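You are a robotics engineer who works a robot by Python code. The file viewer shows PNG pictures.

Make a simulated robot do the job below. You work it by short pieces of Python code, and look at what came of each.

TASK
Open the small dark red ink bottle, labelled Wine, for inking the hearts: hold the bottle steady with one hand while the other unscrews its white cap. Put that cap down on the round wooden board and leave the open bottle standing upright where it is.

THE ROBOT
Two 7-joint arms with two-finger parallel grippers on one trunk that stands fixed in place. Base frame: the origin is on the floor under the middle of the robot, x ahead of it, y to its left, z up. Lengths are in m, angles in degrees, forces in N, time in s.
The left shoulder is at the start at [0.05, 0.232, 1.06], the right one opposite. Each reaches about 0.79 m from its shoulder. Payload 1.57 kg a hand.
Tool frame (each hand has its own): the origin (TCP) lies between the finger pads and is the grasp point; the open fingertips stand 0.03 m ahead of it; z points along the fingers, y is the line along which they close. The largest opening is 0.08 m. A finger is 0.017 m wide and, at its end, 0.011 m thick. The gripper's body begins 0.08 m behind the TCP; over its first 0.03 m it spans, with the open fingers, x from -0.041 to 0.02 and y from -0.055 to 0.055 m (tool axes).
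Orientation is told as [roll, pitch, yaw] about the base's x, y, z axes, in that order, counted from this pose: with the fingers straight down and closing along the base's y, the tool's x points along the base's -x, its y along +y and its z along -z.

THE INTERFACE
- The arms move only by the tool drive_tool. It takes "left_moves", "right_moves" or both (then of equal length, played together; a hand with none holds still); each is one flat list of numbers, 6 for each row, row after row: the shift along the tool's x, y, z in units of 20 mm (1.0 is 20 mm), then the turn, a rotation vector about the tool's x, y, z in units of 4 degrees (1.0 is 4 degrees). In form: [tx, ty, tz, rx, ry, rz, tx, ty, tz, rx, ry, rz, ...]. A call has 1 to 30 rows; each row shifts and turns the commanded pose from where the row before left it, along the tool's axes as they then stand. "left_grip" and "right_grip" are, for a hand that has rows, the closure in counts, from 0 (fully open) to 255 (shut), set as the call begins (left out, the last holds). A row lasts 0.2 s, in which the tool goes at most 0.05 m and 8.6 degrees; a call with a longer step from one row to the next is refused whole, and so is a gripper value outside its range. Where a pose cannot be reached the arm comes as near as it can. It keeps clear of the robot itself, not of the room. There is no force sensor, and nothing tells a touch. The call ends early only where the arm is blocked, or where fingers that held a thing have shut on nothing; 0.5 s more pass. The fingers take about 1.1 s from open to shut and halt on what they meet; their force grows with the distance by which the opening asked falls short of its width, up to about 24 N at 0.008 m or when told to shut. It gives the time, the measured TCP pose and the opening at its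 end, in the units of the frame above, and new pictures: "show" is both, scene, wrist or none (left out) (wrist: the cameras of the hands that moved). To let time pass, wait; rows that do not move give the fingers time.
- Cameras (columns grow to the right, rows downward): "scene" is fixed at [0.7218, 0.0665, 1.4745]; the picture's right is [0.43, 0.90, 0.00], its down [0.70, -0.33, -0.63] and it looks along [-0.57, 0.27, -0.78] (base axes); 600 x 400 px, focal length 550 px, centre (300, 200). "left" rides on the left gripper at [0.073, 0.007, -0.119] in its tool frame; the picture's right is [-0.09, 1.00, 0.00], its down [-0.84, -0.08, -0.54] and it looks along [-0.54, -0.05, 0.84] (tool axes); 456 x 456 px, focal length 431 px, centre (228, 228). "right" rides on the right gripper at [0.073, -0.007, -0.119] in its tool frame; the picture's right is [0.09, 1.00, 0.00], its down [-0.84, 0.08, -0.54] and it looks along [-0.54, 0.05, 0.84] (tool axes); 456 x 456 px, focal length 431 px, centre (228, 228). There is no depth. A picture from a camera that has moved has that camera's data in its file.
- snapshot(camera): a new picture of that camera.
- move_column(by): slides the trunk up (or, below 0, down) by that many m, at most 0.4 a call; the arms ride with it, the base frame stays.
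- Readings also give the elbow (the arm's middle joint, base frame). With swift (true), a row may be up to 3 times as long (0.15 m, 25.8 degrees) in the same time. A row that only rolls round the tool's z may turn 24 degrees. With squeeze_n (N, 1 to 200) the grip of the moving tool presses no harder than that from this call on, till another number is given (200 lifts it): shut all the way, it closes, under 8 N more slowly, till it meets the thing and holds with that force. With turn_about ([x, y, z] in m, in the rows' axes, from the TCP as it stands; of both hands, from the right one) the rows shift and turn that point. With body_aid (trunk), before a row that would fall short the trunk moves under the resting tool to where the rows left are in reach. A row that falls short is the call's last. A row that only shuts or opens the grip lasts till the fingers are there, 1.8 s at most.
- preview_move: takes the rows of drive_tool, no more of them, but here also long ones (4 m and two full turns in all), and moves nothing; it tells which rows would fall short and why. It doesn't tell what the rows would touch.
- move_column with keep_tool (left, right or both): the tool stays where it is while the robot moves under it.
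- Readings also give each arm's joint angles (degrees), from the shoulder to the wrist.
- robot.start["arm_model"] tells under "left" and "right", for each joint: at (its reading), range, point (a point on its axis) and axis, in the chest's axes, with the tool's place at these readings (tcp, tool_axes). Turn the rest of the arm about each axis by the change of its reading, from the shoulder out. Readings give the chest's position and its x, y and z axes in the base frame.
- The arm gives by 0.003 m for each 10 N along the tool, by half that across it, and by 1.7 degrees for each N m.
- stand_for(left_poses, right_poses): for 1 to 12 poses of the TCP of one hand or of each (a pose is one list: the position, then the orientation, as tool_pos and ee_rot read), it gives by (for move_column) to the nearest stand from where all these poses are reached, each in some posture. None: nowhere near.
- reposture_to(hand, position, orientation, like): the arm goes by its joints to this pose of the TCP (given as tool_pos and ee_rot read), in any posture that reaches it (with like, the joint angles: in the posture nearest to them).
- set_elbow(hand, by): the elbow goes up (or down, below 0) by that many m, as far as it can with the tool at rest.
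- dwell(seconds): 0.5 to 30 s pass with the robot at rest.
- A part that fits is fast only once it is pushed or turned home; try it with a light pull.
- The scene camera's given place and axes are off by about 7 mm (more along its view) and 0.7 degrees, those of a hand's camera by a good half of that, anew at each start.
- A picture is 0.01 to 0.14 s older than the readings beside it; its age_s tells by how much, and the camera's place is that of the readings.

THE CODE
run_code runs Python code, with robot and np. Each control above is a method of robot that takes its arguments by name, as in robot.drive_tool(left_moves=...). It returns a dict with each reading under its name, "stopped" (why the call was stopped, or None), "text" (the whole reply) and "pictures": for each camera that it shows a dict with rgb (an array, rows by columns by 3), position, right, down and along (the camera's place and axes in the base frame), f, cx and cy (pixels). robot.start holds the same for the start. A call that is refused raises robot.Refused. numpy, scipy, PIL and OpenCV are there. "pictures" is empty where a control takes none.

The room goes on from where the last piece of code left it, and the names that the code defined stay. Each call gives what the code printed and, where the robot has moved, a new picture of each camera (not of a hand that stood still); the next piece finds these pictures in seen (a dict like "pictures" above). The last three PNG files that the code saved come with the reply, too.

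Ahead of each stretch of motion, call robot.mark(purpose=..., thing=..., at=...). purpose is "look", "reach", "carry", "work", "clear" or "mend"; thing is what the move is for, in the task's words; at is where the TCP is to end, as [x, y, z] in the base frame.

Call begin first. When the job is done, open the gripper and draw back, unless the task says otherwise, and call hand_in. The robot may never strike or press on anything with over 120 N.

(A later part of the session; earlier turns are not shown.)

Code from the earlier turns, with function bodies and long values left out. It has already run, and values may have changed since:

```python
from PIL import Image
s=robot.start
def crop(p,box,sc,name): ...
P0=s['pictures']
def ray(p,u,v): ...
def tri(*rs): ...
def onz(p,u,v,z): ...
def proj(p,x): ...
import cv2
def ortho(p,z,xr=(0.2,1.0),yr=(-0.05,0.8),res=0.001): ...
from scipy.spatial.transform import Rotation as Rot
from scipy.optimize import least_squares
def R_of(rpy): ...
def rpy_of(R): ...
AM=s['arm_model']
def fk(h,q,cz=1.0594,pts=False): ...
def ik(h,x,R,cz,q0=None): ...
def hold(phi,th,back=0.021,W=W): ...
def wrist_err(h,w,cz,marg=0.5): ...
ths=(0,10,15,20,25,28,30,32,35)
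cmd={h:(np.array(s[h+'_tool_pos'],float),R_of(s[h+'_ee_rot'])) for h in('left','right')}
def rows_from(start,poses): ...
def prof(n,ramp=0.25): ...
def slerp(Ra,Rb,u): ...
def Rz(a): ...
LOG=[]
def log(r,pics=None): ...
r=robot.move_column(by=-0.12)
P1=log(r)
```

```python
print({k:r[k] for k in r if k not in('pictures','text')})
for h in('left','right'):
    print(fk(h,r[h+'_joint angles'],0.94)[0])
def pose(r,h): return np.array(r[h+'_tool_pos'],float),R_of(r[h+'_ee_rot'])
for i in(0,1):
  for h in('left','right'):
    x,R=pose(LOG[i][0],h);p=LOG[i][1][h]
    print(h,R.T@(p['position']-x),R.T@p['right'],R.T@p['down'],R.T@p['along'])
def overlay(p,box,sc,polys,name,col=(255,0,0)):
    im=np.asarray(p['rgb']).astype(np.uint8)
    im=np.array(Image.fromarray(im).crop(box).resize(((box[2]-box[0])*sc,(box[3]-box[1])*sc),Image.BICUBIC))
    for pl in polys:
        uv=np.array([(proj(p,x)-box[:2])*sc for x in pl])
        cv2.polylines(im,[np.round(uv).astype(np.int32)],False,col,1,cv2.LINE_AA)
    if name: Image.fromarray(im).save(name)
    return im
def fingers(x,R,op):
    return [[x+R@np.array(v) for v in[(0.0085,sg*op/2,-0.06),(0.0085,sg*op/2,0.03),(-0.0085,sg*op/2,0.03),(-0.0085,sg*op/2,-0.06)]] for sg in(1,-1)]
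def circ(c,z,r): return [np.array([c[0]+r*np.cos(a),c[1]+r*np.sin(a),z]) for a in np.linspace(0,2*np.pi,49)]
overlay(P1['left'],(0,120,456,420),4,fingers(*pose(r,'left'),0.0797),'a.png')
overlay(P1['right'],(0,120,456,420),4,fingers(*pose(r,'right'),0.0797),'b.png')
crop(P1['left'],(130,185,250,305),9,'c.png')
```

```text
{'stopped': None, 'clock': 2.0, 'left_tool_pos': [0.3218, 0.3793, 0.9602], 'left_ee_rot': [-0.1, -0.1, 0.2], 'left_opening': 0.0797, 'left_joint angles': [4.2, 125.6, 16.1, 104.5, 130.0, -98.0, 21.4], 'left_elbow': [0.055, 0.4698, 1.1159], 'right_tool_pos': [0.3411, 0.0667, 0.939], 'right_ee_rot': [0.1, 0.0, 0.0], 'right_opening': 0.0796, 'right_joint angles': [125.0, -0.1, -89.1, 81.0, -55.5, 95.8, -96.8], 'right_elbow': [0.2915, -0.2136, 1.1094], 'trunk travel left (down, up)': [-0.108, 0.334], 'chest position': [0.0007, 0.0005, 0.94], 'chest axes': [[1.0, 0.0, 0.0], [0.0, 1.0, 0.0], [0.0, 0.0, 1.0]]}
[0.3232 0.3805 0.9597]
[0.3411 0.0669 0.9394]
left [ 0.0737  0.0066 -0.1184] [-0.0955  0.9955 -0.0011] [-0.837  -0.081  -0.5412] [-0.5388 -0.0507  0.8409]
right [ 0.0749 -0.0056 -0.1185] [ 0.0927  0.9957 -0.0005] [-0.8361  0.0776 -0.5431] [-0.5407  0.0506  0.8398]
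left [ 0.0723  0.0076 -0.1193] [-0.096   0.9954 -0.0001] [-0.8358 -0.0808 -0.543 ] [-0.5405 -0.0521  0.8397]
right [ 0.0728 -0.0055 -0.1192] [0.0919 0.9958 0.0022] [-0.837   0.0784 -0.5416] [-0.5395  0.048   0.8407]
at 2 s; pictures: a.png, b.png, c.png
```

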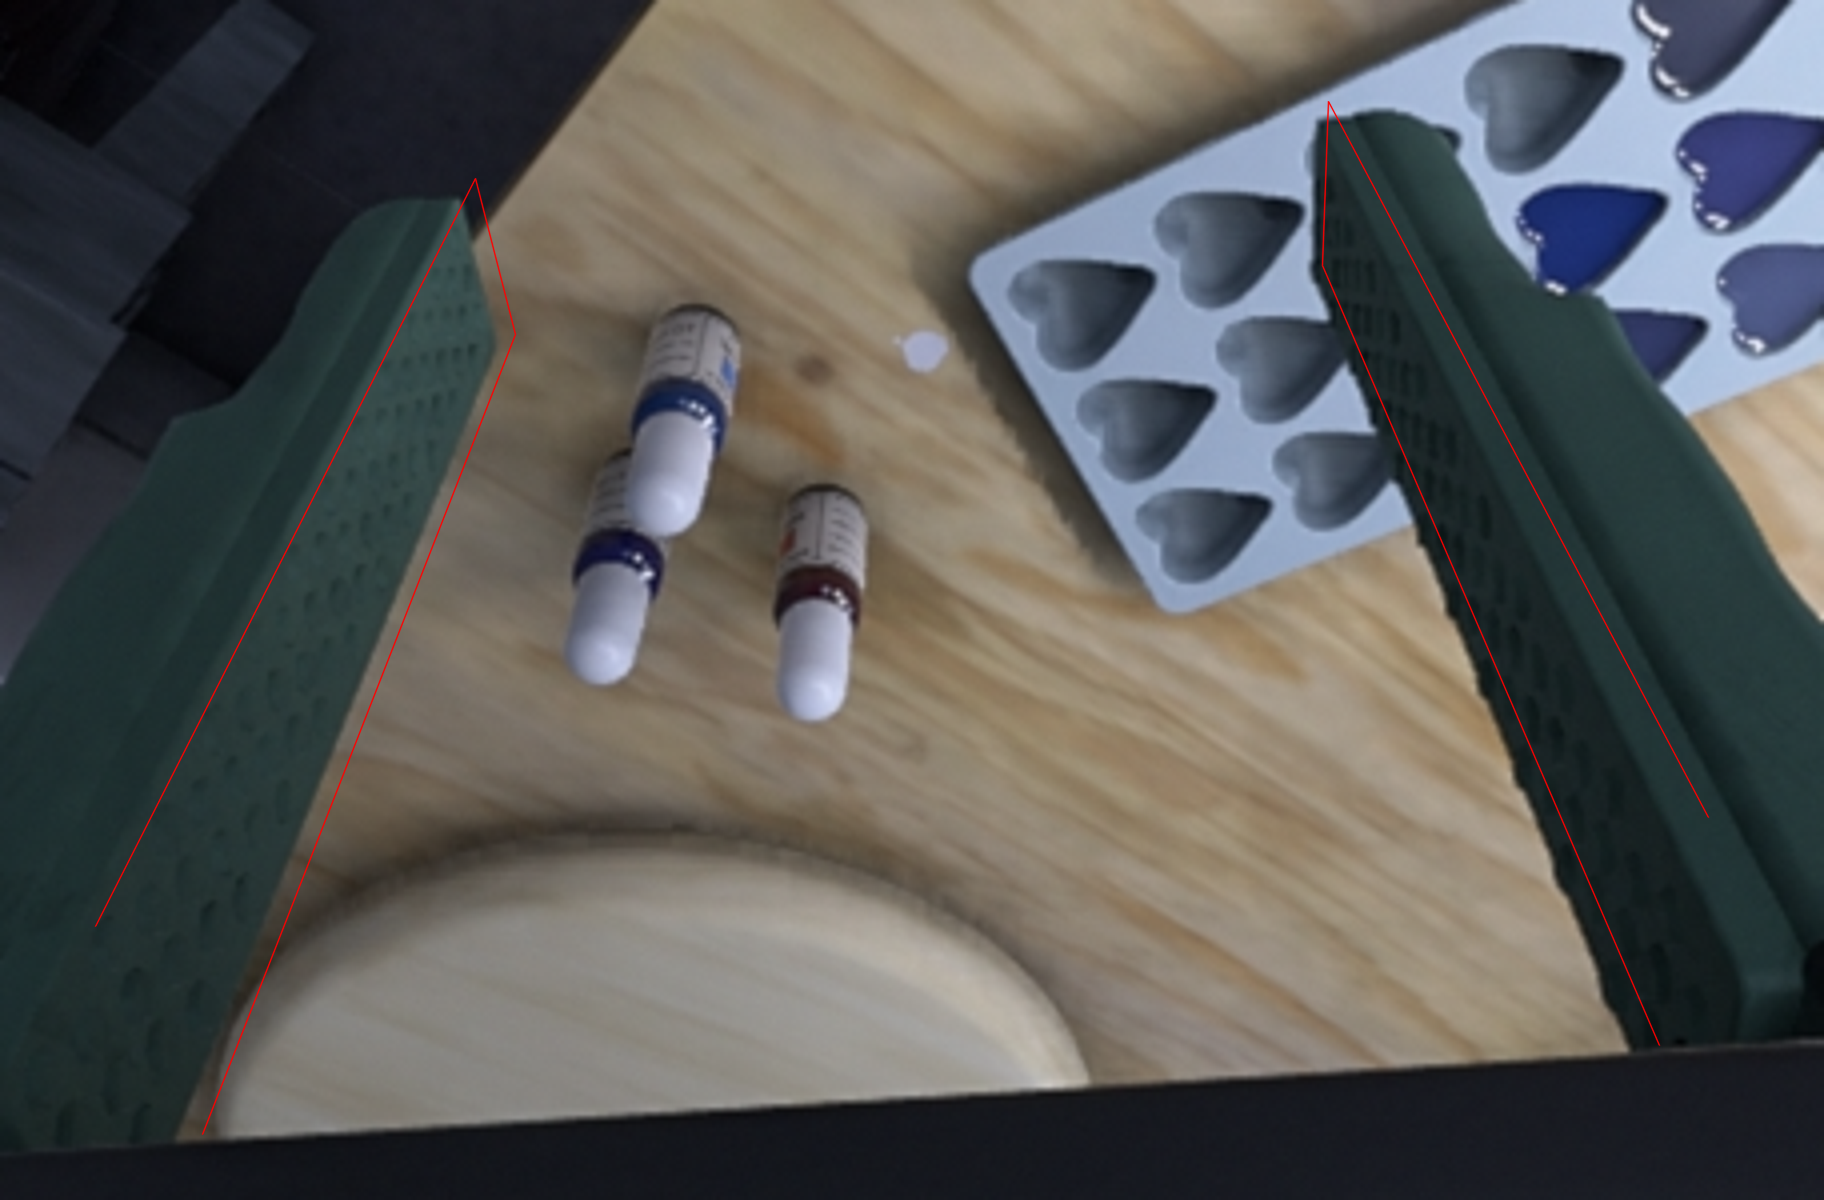

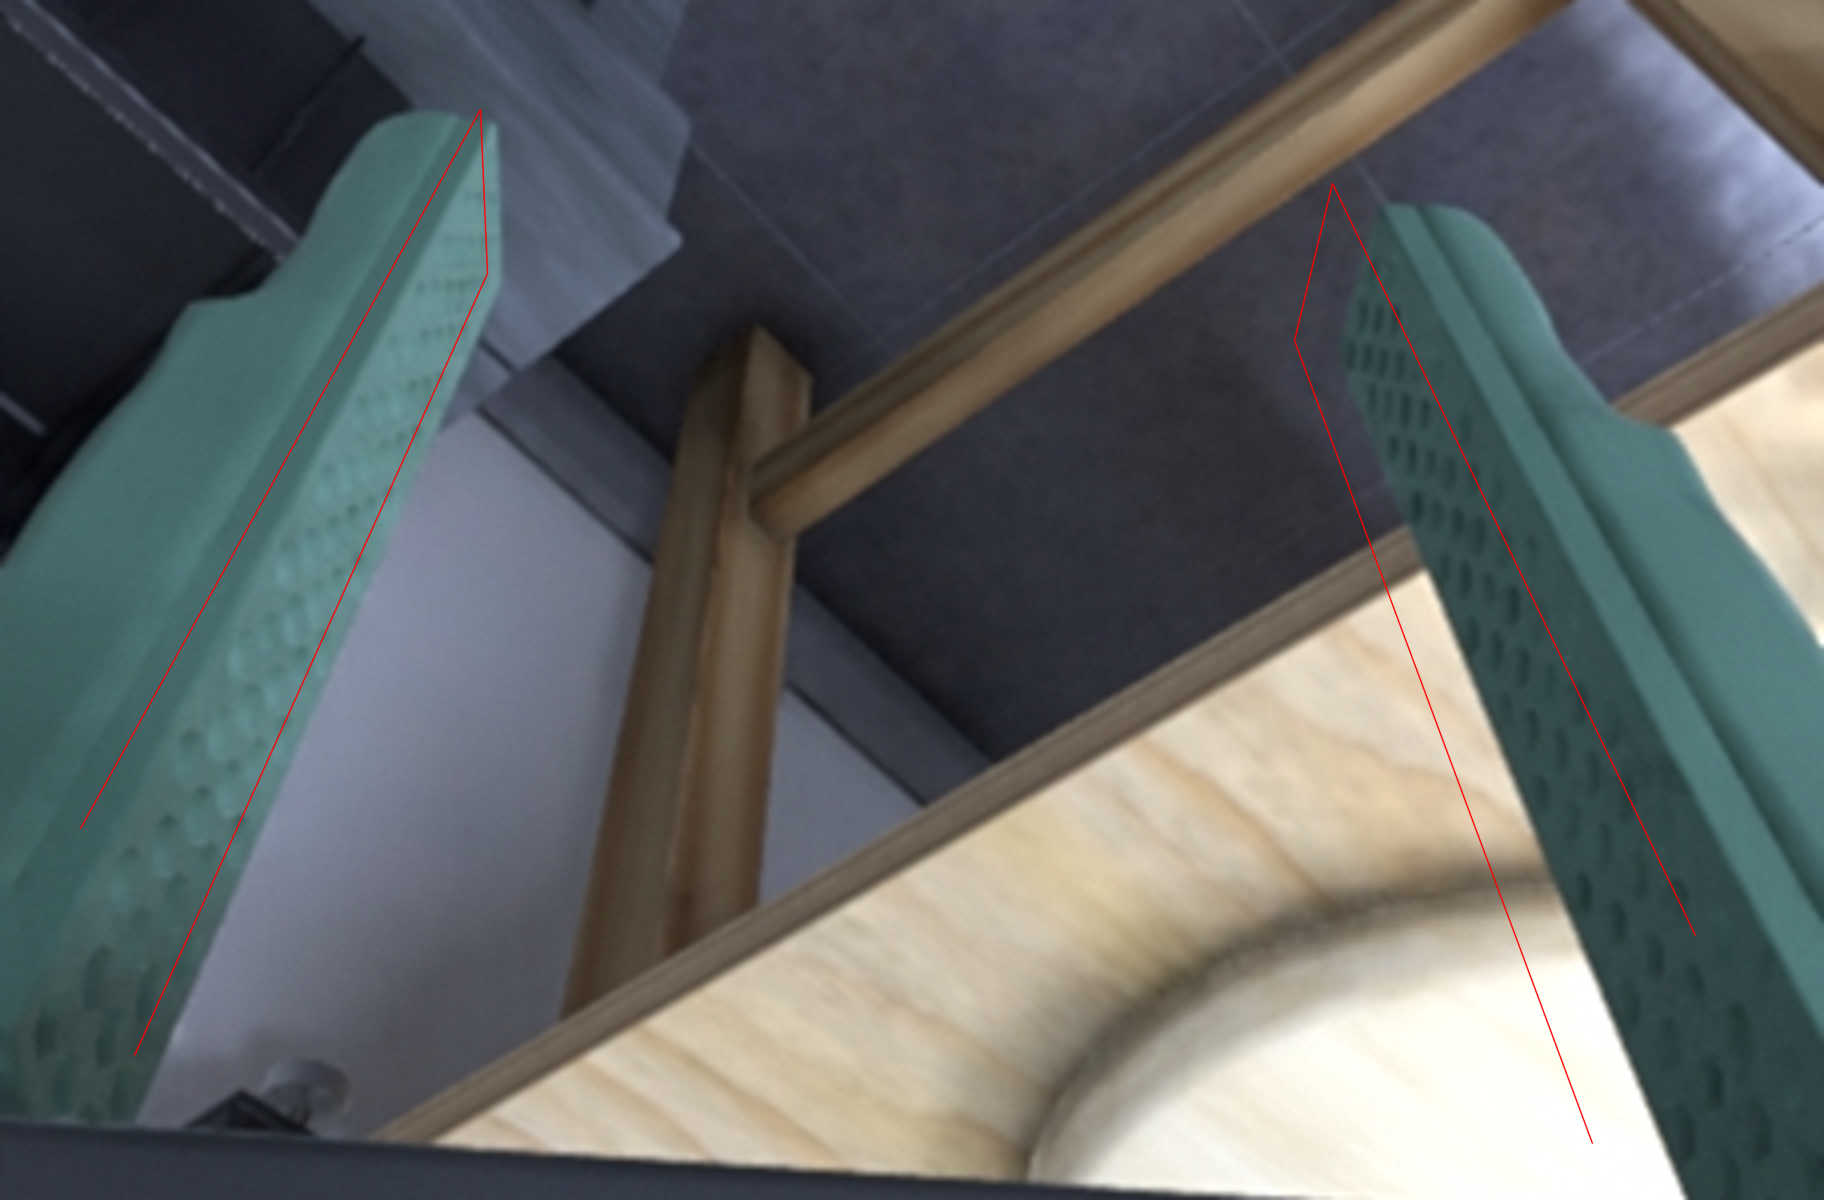

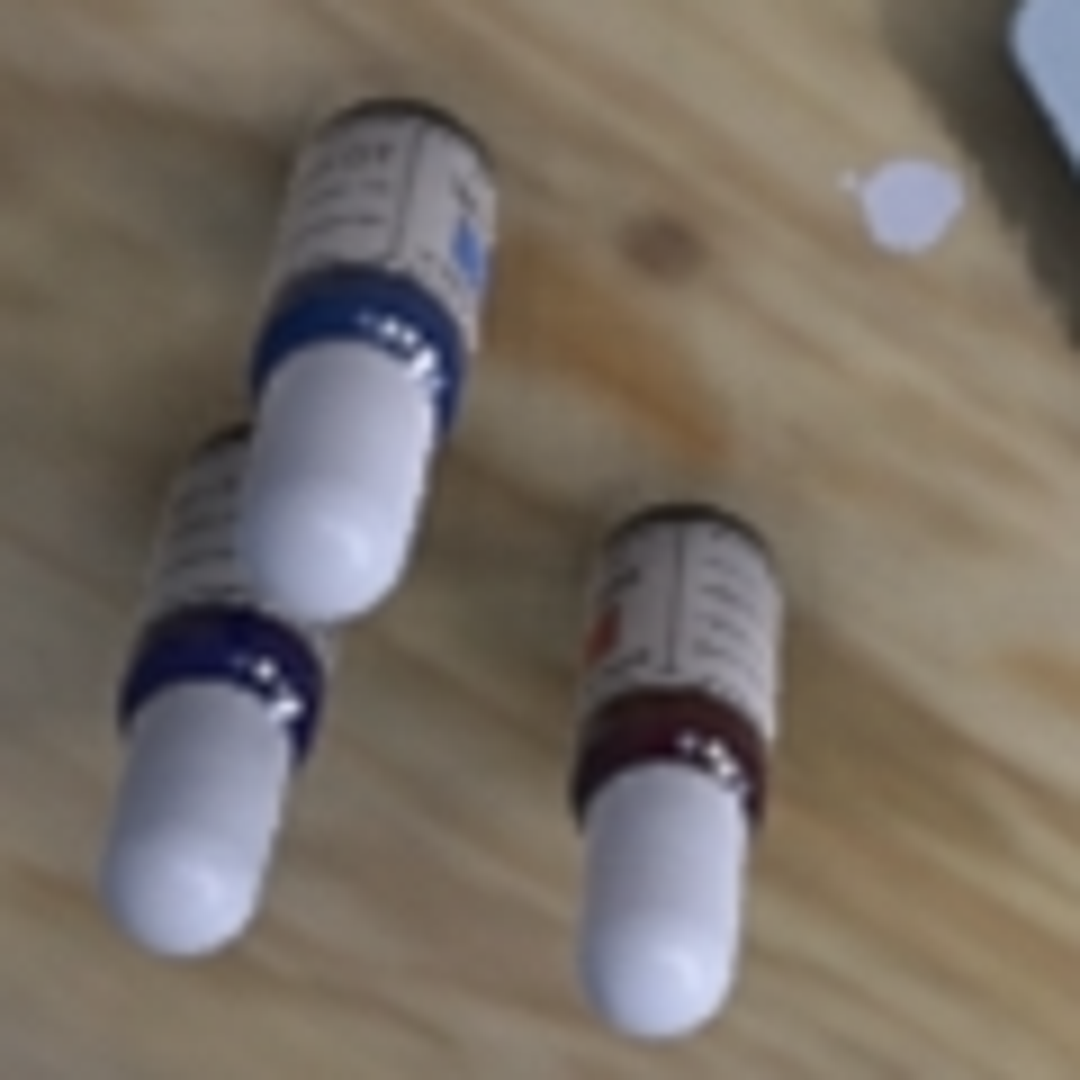

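```python
cmd={h:fk(h,r[h+'_joint angles'],0.94) for h in('left','right')}
def drive(PL=None,PR=None,check=True,**kw):
    a={}
    if PL: a['left_moves']=rows_from(cmd['left'],PL)
    if PR: a['right_moves']=rows_from(cmd['right'],PR)
    if check:
        t=robot.preview_move(**a)['text']
        if 'every row is in reach' not in t: print('PREVIEW:',t);return None
    r=robot.drive_tool(**a,**kw)
    if PL: cmd['left']=PL[-1]
    if PR: cmd['right']=PR[-1]
    return r
def status(r):
    for h in('left','right'):
        x,R=fk(h,r[h+'_joint angles'],r['chest position'][2])
        print(h,'cmd',cmd[h][0],rpy_of(cmd[h][1]).round(2),'fk',x,rpy_of(R).round(2))
xr,Rr=hold(-109,29,0.022,np.array([0.484,0.346,0.773]))
us=prof(28)
PR=[(cmd['right'][0]+(xr+[-0.015,-0.043,0.068]-cmd['right'][0])*u,slerp(cmd['right'][1],Rr,u)) for u in us]
PL=[(cmd['left'][0]+(np.array([0.484,0.346,0.905])-cmd['left'][0])*u,R_of([0,0,-180*u])) for u in us]
robot.mark(purpose='reach',thing='Wine ink bottle and its white cap',at=[float(v) for v in xr])
r=drive(PL,PR,left_grip=175,right_grip=156)
if r: P2=log(r);status(r)
```

```text
2 clock: 8.0
left_tool_pos: [0.4848, 0.3458, 0.9044]
left_ee_rot: [0.1, -0.3, 179.9]
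left_opening: 0.0254
left_joint angles: [-45.6, 134.6, 51.5, 75.6, 119.6, -94.2, -159.3]
left_elbow: [0.2155, 0.4307, 1.0853]
right_tool_pos: [0.4617, 0.2837, 0.8511]
right_ee_rot: [0.6, -60.9, 70.4]
right_opening: 0.0306
right_joint angles: [97.6, -9.2, -96.7, 71.9, -99.4, 25.6, -157.9]
right_elbow: [0.3349, -0.1648, 0.9763]
left joints allow a turn about the tool's z of: [10.0, -340.0]
right joints allow a turn about the tool's z of: [290.0, -10.0]
trunk travel left (down, up): [-0.108, 0.334]
chest position: [0.0006, 0.0001, 0.9397]
chest axes: [[1.0, 0.0, 0.0], [0.0, 1.0, 0.0], [0.0, 0.0, 1.0]]
left cmd [0.484 0.346 0.905] [   0.    0. -180.] fk [0.4846 0.3458 0.9028] [  0.11  -0.3  179.84]
right cmd [0.4627 0.2848 0.8517] [ -0. -61.  71.] fk [0.4628 0.2846 0.8509] [  0.5  -60.83  70.37]
at 8 s; pictures: scene, right, left
```

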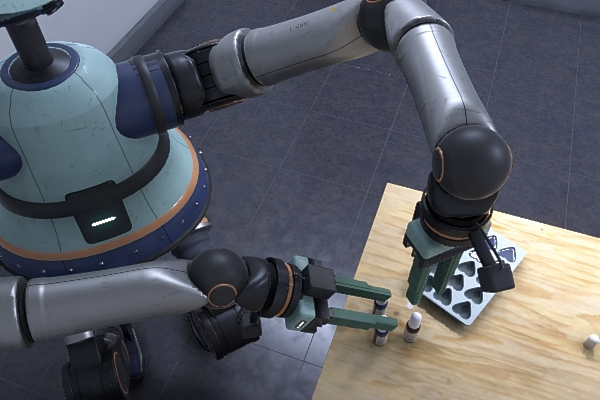

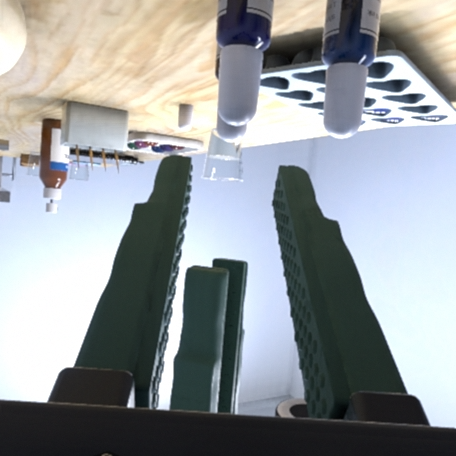

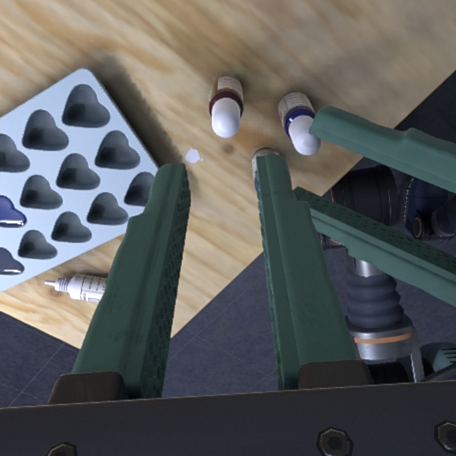

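```python
crop(P2['left'],(150,60,340,220),7,'a.png')
crop(P2['right'],(150,0,390,220),6,'b.png')
crop(P2['right'],(130,230,350,430),6,'c.png')
for h in('left','right'):
    x,R=pose(r,h);p=P2[h]
    print(h,p['position'],R.T@(p['position']-x),R.T@p['right'],R.T@p['down'],R.T@p['along'])
    print(seen[h]['position'],seen[h]['along'],p['along'])
```

```text
left [0.5571 0.339  1.0233] [ 0.0717  0.0069 -0.1193] [-0.0931  0.9957  0.0015] [-0.8367 -0.0773 -0.5423] [-0.5398 -0.0517  0.8401]
[0.5571 0.339  1.0233] [-0.5441  0.0512 -0.8374] [-0.5441  0.0512 -0.8374]
right [0.4232 0.1511 0.8457] [ 0.0718 -0.007  -0.1179] [0.092  0.9957 0.0009] [-0.836   0.0778 -0.5431] [-0.5409  0.0494  0.8396]
[0.4232 0.1511 0.8457] [0.2794 0.958  0.0646] [0.2794 0.958  0.0646]
at 8 s; pictures: a.png, b.png, c.png
```

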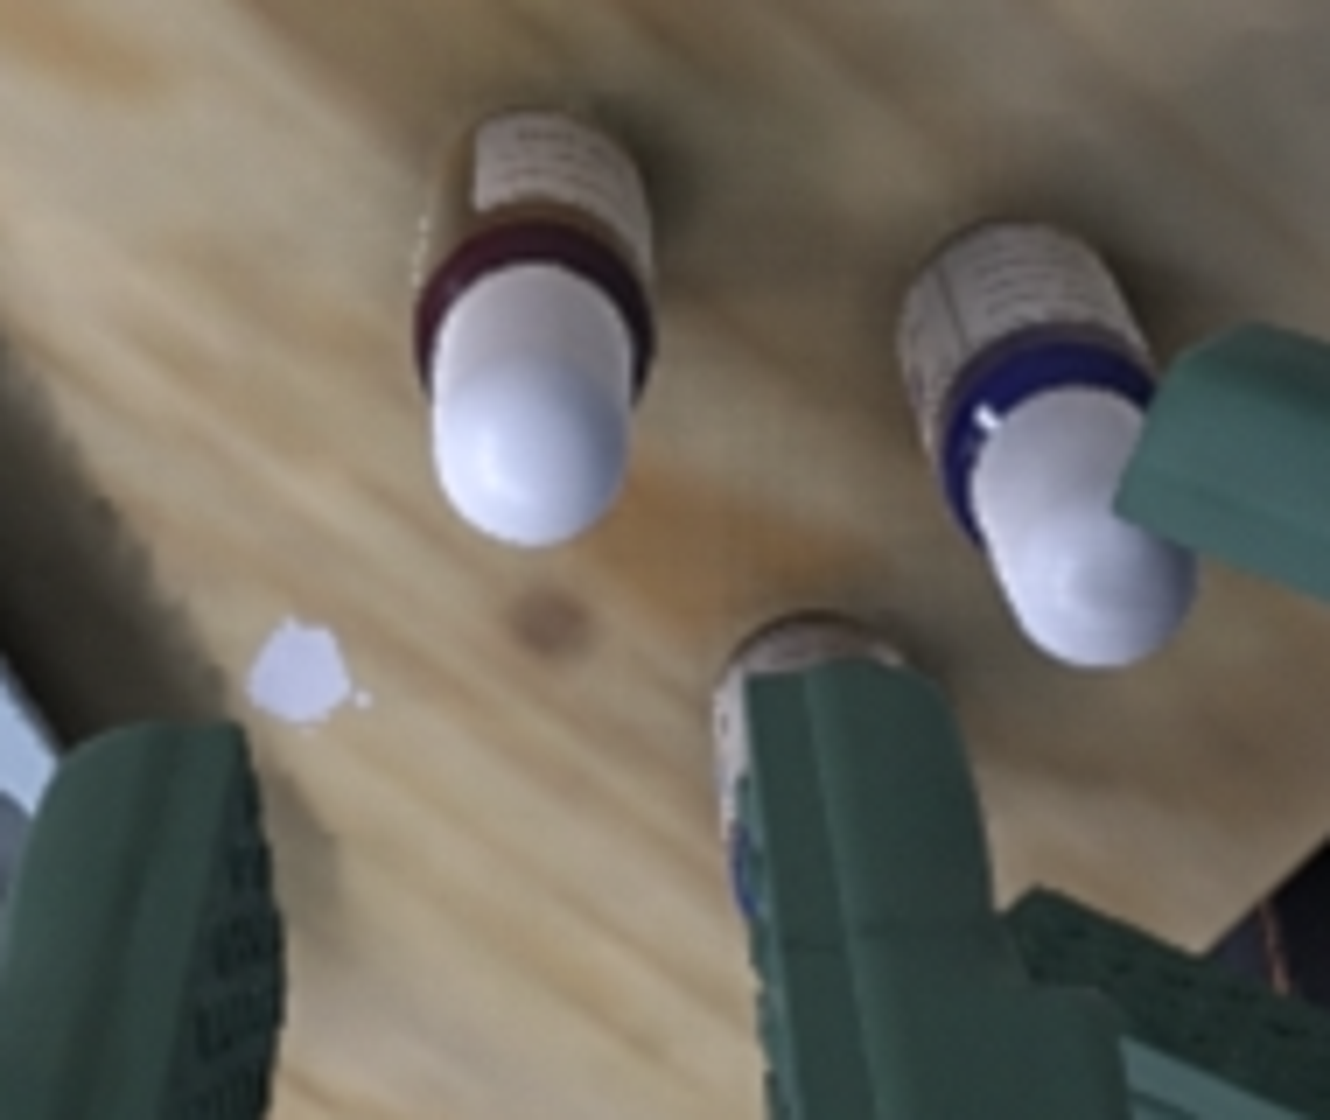

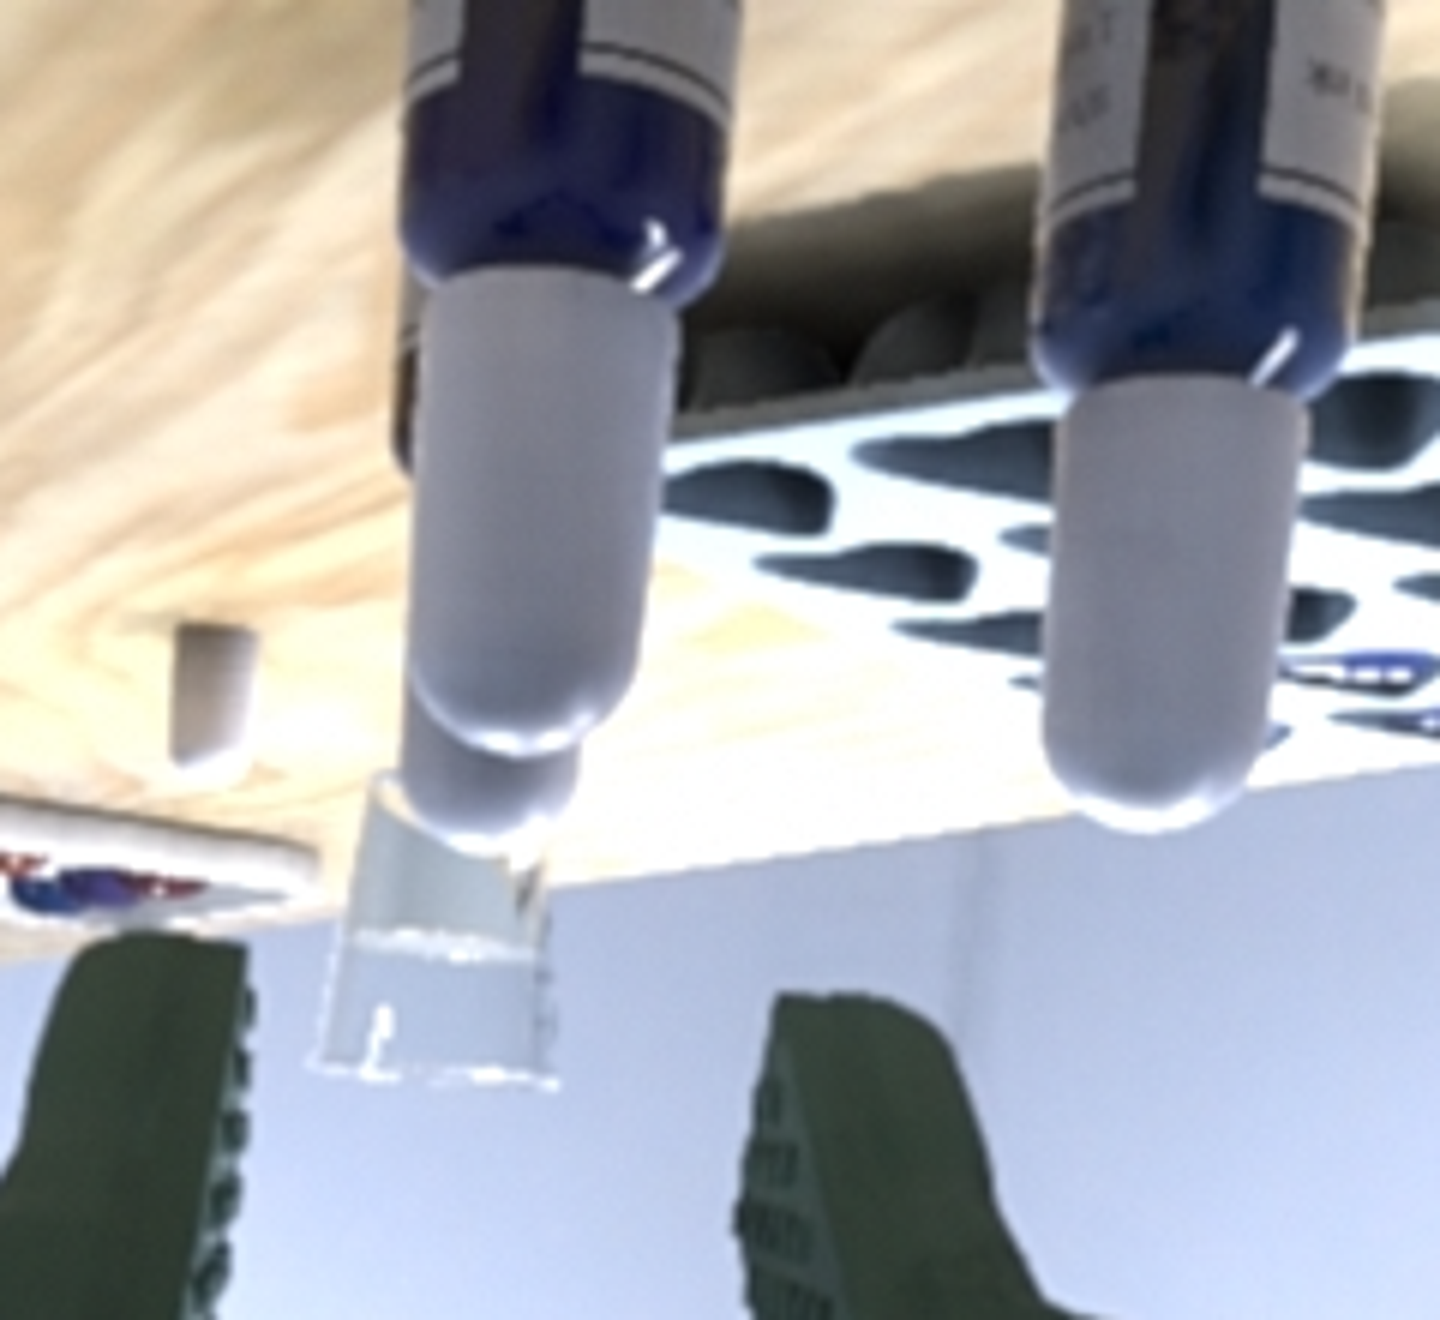

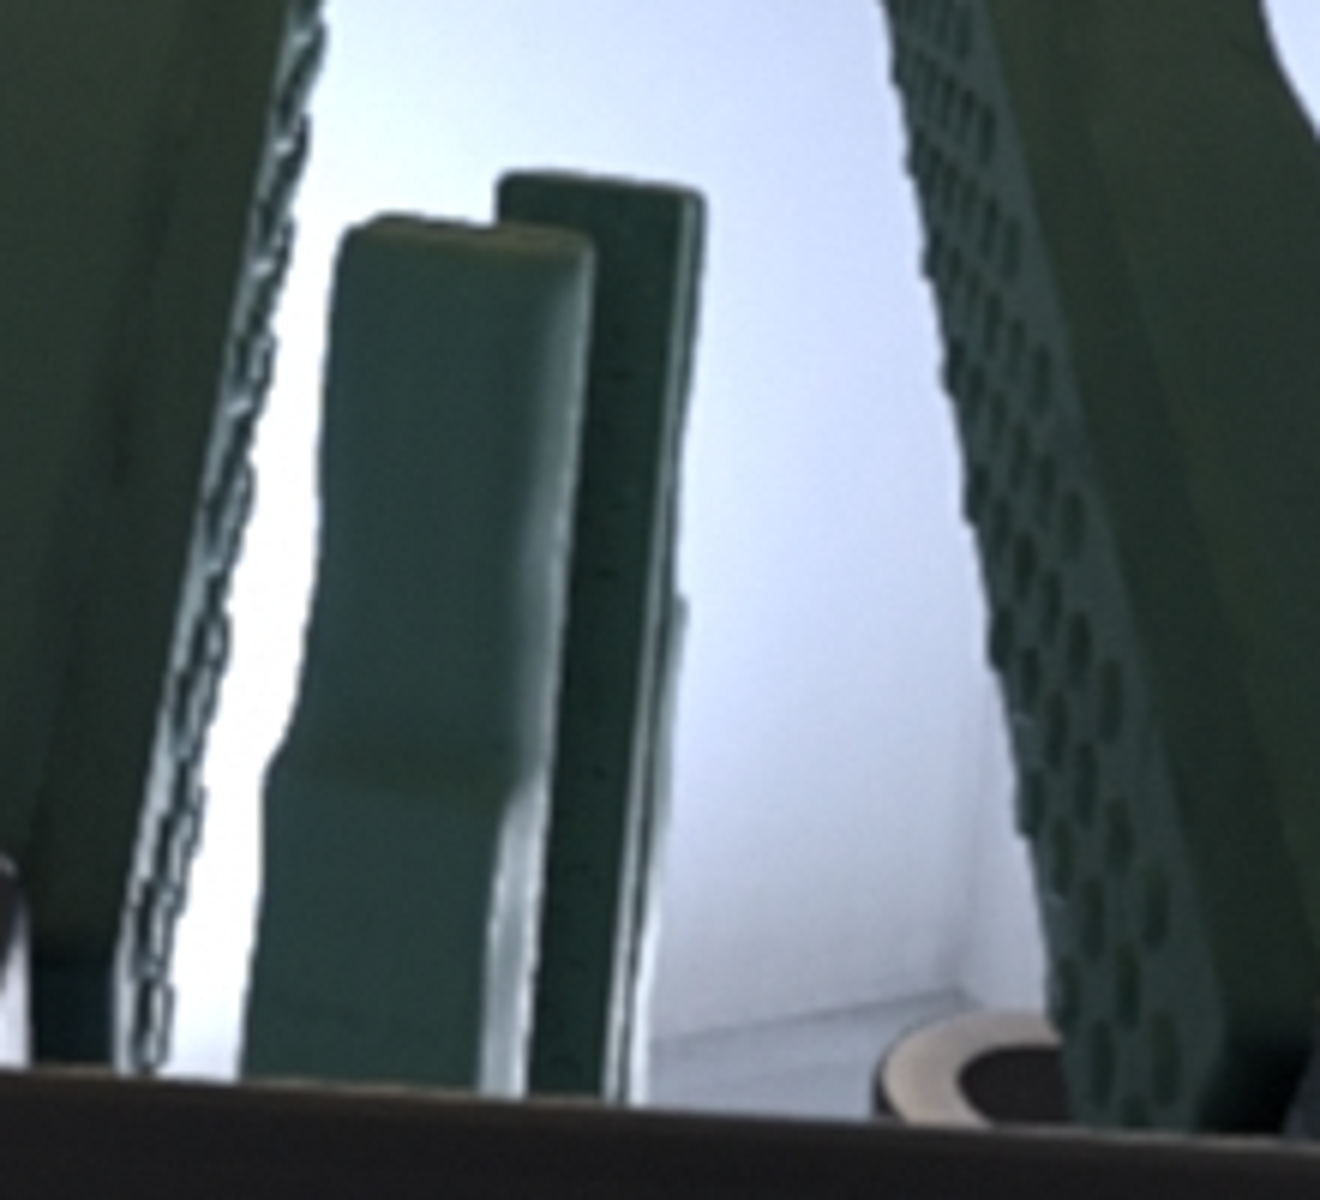

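```python
def orth(M):
    U,_,Vt=np.linalg.svd(M);return U@Vt
CM={'left':(np.array([0.073,0.007,-0.119]),orth(np.array([[-0.0935,0.9956,0],[-0.8365,-0.0787,-0.5423],[-0.54,-0.0505,0.8402]]).T)),
    'right':(np.array([0.073,-0.007,-0.119]),orth(np.array([[0.0935,0.9956,0],[-0.8365,0.0787,-0.5423],[-0.54,0.0505,0.8402]]).T))}
def camR(p): return orth(np.array([p['right'],p['down'],p['along']]).T)
def bestpose(i,h):
    r,P=LOG[i];x1,R1=pose(r,h);R2=camR(P[h])@CM[h][1].T;x2=np.array(P[h]['position'])-R2@CM[h][0]
    return (x1+x2)/2,orth(R1+R2)
for i in range(3):
  for h in('left','right'):
    R2=camR(LOG[i][1][h])@CM[h][1].T;print(i,h,np.array(LOG[i][1][h]['position'])-R2@CM[h][0],rpy_of(R2).round(2),LOG[i][0][h+'_tool_pos'])
OBS=[];FOBS=[]
def add(i,c,o,sc,sig=0.5,**k):
    for n,v in k.items(): OBS.append((i,c,n,np.array(o)+np.array(v)/sc,sig))
add(0,'scene',(350,270),9,wine=(598,425),blue=(296,210),purple=(303,453),drop=(540,322),knot=(418,390))
add(0,'left',(145,130),9,wine=(577,778),blue=(325,415),purple=(208,707),drop=(772,217),knot=(572,250))
add(1,'left',(130,185),9,wine=(661,962),blue=(325,541),purple=(181,880),drop=(911,205),knot=(662,243),small=(850,181))
add(2,'left',(150,60),7,wine=(531,451),purple=(1099,572),drop=(299,674),knot=(548,622),small=(362,698))
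add(2,'right',(150,0),6,purple=(527,641),blue=(1157,720),wine=(491,768))
add(0,'scene',(300,170),4,knot2=(571,200));add(0,'left',(0,0),3,knot2=(1076,101));add(1,'left',(0,0),1,1.0,knot2=(399.5,61.5))
def addf(i,c,h,o,sc,sx,sy,v,sig=0.8,line=False): FOBS.append((i,c,h,sx,sy,np.array(o)+np.array(v)/sc,sig,line))
for c,L in(('left',[(458,200),(497,340),(178,1140),(1318,121),(1312,275),(1628,1050)]),('right',[(497,120),(501,285),(137,1122),(1383,204),(1341,355),(1685,1195)])):
    for k,sy in((0,-1),(3,1)):
        addf(1,c,c,(0,120),4,1,sy,L[k]);addf(1,c,c,(0,120),4,-1,sy,L[k+1],2);addf(1,c,c,(0,120),4,-1,sy,L[k+2],1.5,True)
addf(2,'left','left',(150,60),7,1,-1,(243,723));addf(2,'left','left',(150,60),7,1,1,(746,675))
addf(2,'right','right',(150,0),6,1,-1,(246,943));addf(2,'right','right',(150,0),6,1,1,(777,994))
addf(2,'right','left',(130,230),6,0,-1,(594,180),1.5)
addf(2,'left','right',(150,60),7,-1,-1,(1113,508),1.2);addf(2,'left','right',(150,60),7,-1,1,(1040,886),1.2)
def ba():
    names=sorted({o[2] for o in OBS});N=len(LOG)
    BP={(i,h):bestpose(i,h) for i in range(N) for h in('left','right')}
    X0=np.array([tri(*[ray(LOG[o[0]][1][o[1]],*o[3]) for o in OBS if o[2]==n])[0] for n in names])
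    def unpack(v):
        M={c:v[6*k:6*k+6] for k,c in enumerate(('left','right','scene'))};F=v[18:21]
        E=v[21:21+12*N].reshape(N,2,6);X=X0+v[21+12*N:].reshape(-1,3)*1e-3
        T={(i,h):(BP[i,h][0]+E[i,k,:3]*1e-3,Rot.from_rotvec(np.radians(E[i,k,3:])).as_matrix()@BP[i,h][1]) for i in range(N) for k,h in enumerate(('left','right'))}
        CC={h:(CM[h][0]+M[h][:3]*1e-3,Rot.from_rotvec(np.radians(M[h][3:])).as_matrix()@CM[h][1]) for h in('left','right')}
        C={}
        for i in range(N):
            for c in M:
                p=dict(LOG[i][1][c])
                if c=='scene': o=np.array(p['position'])+M[c][:3]*1e-3;R=Rot.from_rotvec(np.radians(M[c][3:])).as_matrix()@camR(p)
                else: o=T[i,c][0]+T[i,c][1]@CC[c][0];R=T[i,c][1]@CC[c][1]
                p.update(position=o,right=R[:,0],down=R[:,1],along=R[:,2]);C[i,c]=p
        return M,F,E,dict(zip(names,X)),T,C,CC
    def f(v):
        M,F,E,X,T,C,CC=unpack(v);res=[]
        for i,c,n,uv,sg in OBS: res+=list((proj(C[i,c],X[n])-uv)/sg)
        for i,c,h,sx,sy,uv,sg,line in FOBS:
            l=np.array([sx*(0.0085+F[0]*1e-3),sy*(LOG[i][0][h+'_opening']/2+F[1]*1e-3),0.03+F[2]*1e-3])
            a=proj(C[i,c],T[i,h][0]+T[i,h][1]@l)
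            if line:
                b=proj(C[i,c],T[i,h][0]+T[i,h][1]@(l-[0,0,0.08]));d=(b-a)/np.linalg.norm(b-a);e=uv-a;res+=[(d[0]*e[1]-d[1]*e[0])/sg,0]
            else: res+=list((a-uv)/sg)
        return np.r_[res,M['left']/([2.5]*3+[.3]*3),M['right']/([2.5]*3+[.3]*3),M['scene']/([6]*3+[.5]*3),F/0.8,(E/([.5]*3+[.08]*3)).ravel()]
    sol=least_squares(f,np.zeros(21+12*N+3*len(names)))
    out=unpack(sol.x);print(out[0],out[1]);print(out[3]);print('res',sol.fun[:2*len(OBS)+2*len(FOBS)].round(1));print('E',out[2].round(2).reshape(N,-1))
    return out
M,F,E,X,T,C,CC=ba()
d=X['purple']-X['wine'];print(np.degrees(np.arctan2(d[1],d[0])),np.linalg.norm(d))
for h in('left','right'):print(h,T[2,h][0],rpy_of(T[2,h][1]))
x,R=T[2,'right'];print({n:R.T@(X[n]-x) for n in('wine','purple','blue')})
```

```text
0 left [0.3231 0.3802 1.079 ] [-0.03  0.07  0.09] [0.3239, 0.3807, 1.0797]
0 right [0.3401 0.0683 1.0587] [ 0.14 -0.05 -0.05] [0.3419, 0.0669, 1.0591]
1 left [0.3226 0.3797 0.9606] [-0.11 -0.15  0.05] [0.3218, 0.3793, 0.9602]
1 right [0.3412 0.0678 0.9391] [-0.02  0.04 -0.09] [0.3411, 0.0667, 0.939]
2 left [0.4835 0.3461 0.9047] [  0.01  -0.29 179.93] [0.4848, 0.3458, 0.9044]
2 right [0.4624 0.2851 0.8518] [  0.71 -60.96  70.23] [0.4617, 0.2837, 0.8511]
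{'left': array([ 0.5703,  2.561 , -1.7742,  0.0393, -0.0249,  0.4015]), 'right': array([-1.1846, -1.7667,  4.2632, -0.0114, -0.2199, -0.1175]), 'scene': array([ 1.3206, -2.312 ,  0.6188, -0.0592,  0.1873,  0.1923])} [-0.656   0.4738 -1.1272]
{'blue': array([0.4335, 0.3233, 0.8114]), 'drop': array([0.441 , 0.3728, 0.7504]), 'knot': array([0.4434, 0.3479, 0.7498]), 'knot2': array([0.3299, 0.5074, 0.7488]), 'purple': array([0.4693, 0.3039, 0.8114]), 'small': array([0.4377, 0.3671, 0.7504]), 'wine': array([0.4831, 0.3454, 0.8119])}
res [ 0.  -0.5 -0.1  0.2  0.6  0.7 -0.2 -0.7 -0.7  0.4 -0.5  0.4 -0.5 -0.4
 -0.5 -0.2  0.1 -0.1  0.9  0.1 -0.5  0.5  0.4 -0.2  0.7 -0.3 -0.   0.1
  0.3  0.2 -0.1 -0.  -0.2 -1.4  0.7 -1.3  0.  -0.4  0.4  0.2 -0.1 -0.
  1.   0.5 -0.2  0.1  1.4  0.1  0.4 -0.1 -0.1  0.2 -0.1 -0.4  0.8 -0.1
  0.2  0.3 -0.4  0.  -1.  -0.3 -0.2 -0.6  1.3  0.  -1.6  1.  -0.4 -0.8
 -0.   0.  -1.2 -0.6 -0.2 -0.7  0.3  0.   1.3  0.1 -1.4  0.5  0.9 -0.3
 -1.2 -1.3 -0.3  1.2  3.5  0.2 -6.1  6.7]
E [[-0.05 -0.4   0.02 -0.04 -0.   -0.03  0.    0.   -0.   -0.    0.   -0.  ]
 [ 0.08  0.4  -0.03  0.03 -0.01  0.03  0.   -0.    0.    0.    0.   -0.  ]
 [-0.07  0.39  0.1  -0.03 -0.03 -0.04  0.03 -0.37 -0.09  0.02  0.04  0.04]]
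-108.47875991517313 0.0437366848699552
left [0.4841 0.3463 0.9046] [  0.0809  -0.2654 179.8711]
right [0.4621 0.2841 0.8514] [  0.7366 -60.9371  70.2848]
{'wine': array([ 0.003 , -0.0001,  0.0758]), 'purple': array([ 0.0246, -0.0006,  0.0378]), 'blue': array([0.0216, 0.0395, 0.0438])}
at 8 s; pictures: none, as the robot has not moved
```

```python
FOBS[-1]=FOBS[-1][:3]+(1,)+FOBS[-1][4:]
M,F,E,X,T,C,CC=ba()
x,R=T[2,'right'];print({n:R.T@(X[n]-x) for n in('wine','purple','blue')})
for h in('left','right'):print(h,T[2,h][0],rpy_of(T[2,h][1]))
def rz(p,uv,c):
    o,d=ray(p,*uv);t=((c[:2]-o[:2])@d[:2])/(d[:2]@d[:2]);q=o+t*d;return round(np.linalg.norm(q[:2]-c[:2])*1000,1),round(q[2],4)
for n,L in(('purple',[(405,50),(738,50),(400,215),(722,245),(424,300),(681,318),(410,630),(644,650),(520,758)]),('blue',[(1050,150),(1375,150),(1033,325),(1353,345),(1062,405),(1311,420),(1043,715),(1272,730),(1148,834)])):
    print(n,[rz(C[2,'right'],np.array(v)/6+(150,0),X[n]) for v in L])
def bottle(c): return [circ(c,0.75,0.0096),circ(c,0.785,0.0096),circ(c,0.79,0.0079),circ(c,0.8115,0.007)]
overlay(C[2,'left'],(150,60,340,220),7,bottle(X['wine'])+bottle(X['purple'])+fingers(*T[2,'right'],0.0306),'a.png')
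overlay(C[2,'right'],(150,0,390,220),6,bottle(X['wine'])+bottle(X['purple'])+bottle(X['blue']),'b.png')
crop(P2['right'],(0,0,120,120),8,'c.png')
```

```text
{'left': array([ 1.6086,  2.6964, -1.4379,  0.1124, -0.1177,  0.3043]), 'right': array([-0.6756, -1.8551,  3.3914,  0.0998,  0.0481, -0.18  ]), 'scene': array([ 1.6198, -2.1549,  1.0124, -0.1108,  0.1525,  0.2257])} [-0.3186  0.9622  0.1524]
{'blue': array([0.4335, 0.3231, 0.8106]), 'drop': array([0.4412, 0.3727, 0.7493]), 'knot': array([0.4437, 0.3476, 0.7486]), 'knot2': array([0.3295, 0.5075, 0.7471]), 'purple': array([0.4695, 0.3036, 0.8107]), 'small': array([0.4379, 0.3669, 0.7492]), 'wine': array([0.4834, 0.3452, 0.811 ])}
res [ 0.1 -0.4 -0.2 -0.1  0.6  0.6 -0.2 -0.7 -0.7  0.5 -0.6  0.5 -0.6 -0.5
 -0.6 -0.2  0.1 -0.1  0.9  0.1 -0.6  0.5  0.4 -0.3  0.7 -0.2 -0.1  0.1
  0.4  0.2 -0.1 -0.  -0.5 -0.6  0.3  0.2  0.  -0.3  0.4  0.3 -0.1 -0.
 -0.   0.1 -0.3  0.1  0.8 -0.2  0.3 -0.1 -0.   0.1 -0.2 -0.3  0.2 -0.4
  0.1  0.8 -0.3  0.  -0.3 -0.1  0.   0.1  0.7  0.  -0.8  1.  -0.1 -0.2
  0.1  0.  -0.7 -0.2 -0.1  0.1  0.   0.   0.   0.  -0.   0.4  0.5 -0.3
  0.4 -0.9 -0.1  0.4  0.   0.8 -0.2 -0. ]
E [[-0.08 -0.43  0.05 -0.04  0.   -0.04  0.   -0.    0.   -0.   -0.    0.  ]
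 [ 0.07  0.29 -0.07  0.02 -0.01  0.02 -0.    0.   -0.   -0.   -0.    0.  ]
 [ 0.01  0.05 -0.08 -0.01 -0.01 -0.01 -0.01  0.1   0.09  0.    0.01  0.01]]
{'wine': array([ 0.0042, -0.0006,  0.076 ]), 'purple': array([ 0.0258, -0.0011,  0.0378]), 'blue': array([0.0228, 0.0393, 0.0437])}
left [0.4842 0.346  0.9045] [  0.0656  -0.2869 179.9058]
right [0.462  0.2845 0.8515] [  0.679  -60.9312  70.3074]
purple [(np.float64(9.9), np.float64(0.7773)), (np.float64(9.6), np.float64(0.7758)), (np.float64(9.5), np.float64(0.7867)), (np.float64(9.6), np.float64(0.787)), (np.float64(7.7), np.float64(0.7914)), (np.float64(7.6), np.float64(0.7913)), (np.float64(7.0), np.float64(0.8106)), (np.float64(7.0), np.float64(0.8107)), (np.float64(0.1), np.float64(0.8176))]
blue [(np.float64(9.8), np.float64(0.7755)), (np.float64(9.8), np.float64(0.7759)), (np.float64(9.9), np.float64(0.7863)), (np.float64(9.6), np.float64(0.7876)), (np.float64(7.6), np.float64(0.7912)), (np.float64(7.6), np.float64(0.792)), (np.float64(7.0), np.float64(0.8106)), (np.float64(7.1), np.float64(0.811)), (np.float64(0.2), np.float64(0.8177))]
at 8 s; pictures: a.png, b.png, c.png
```

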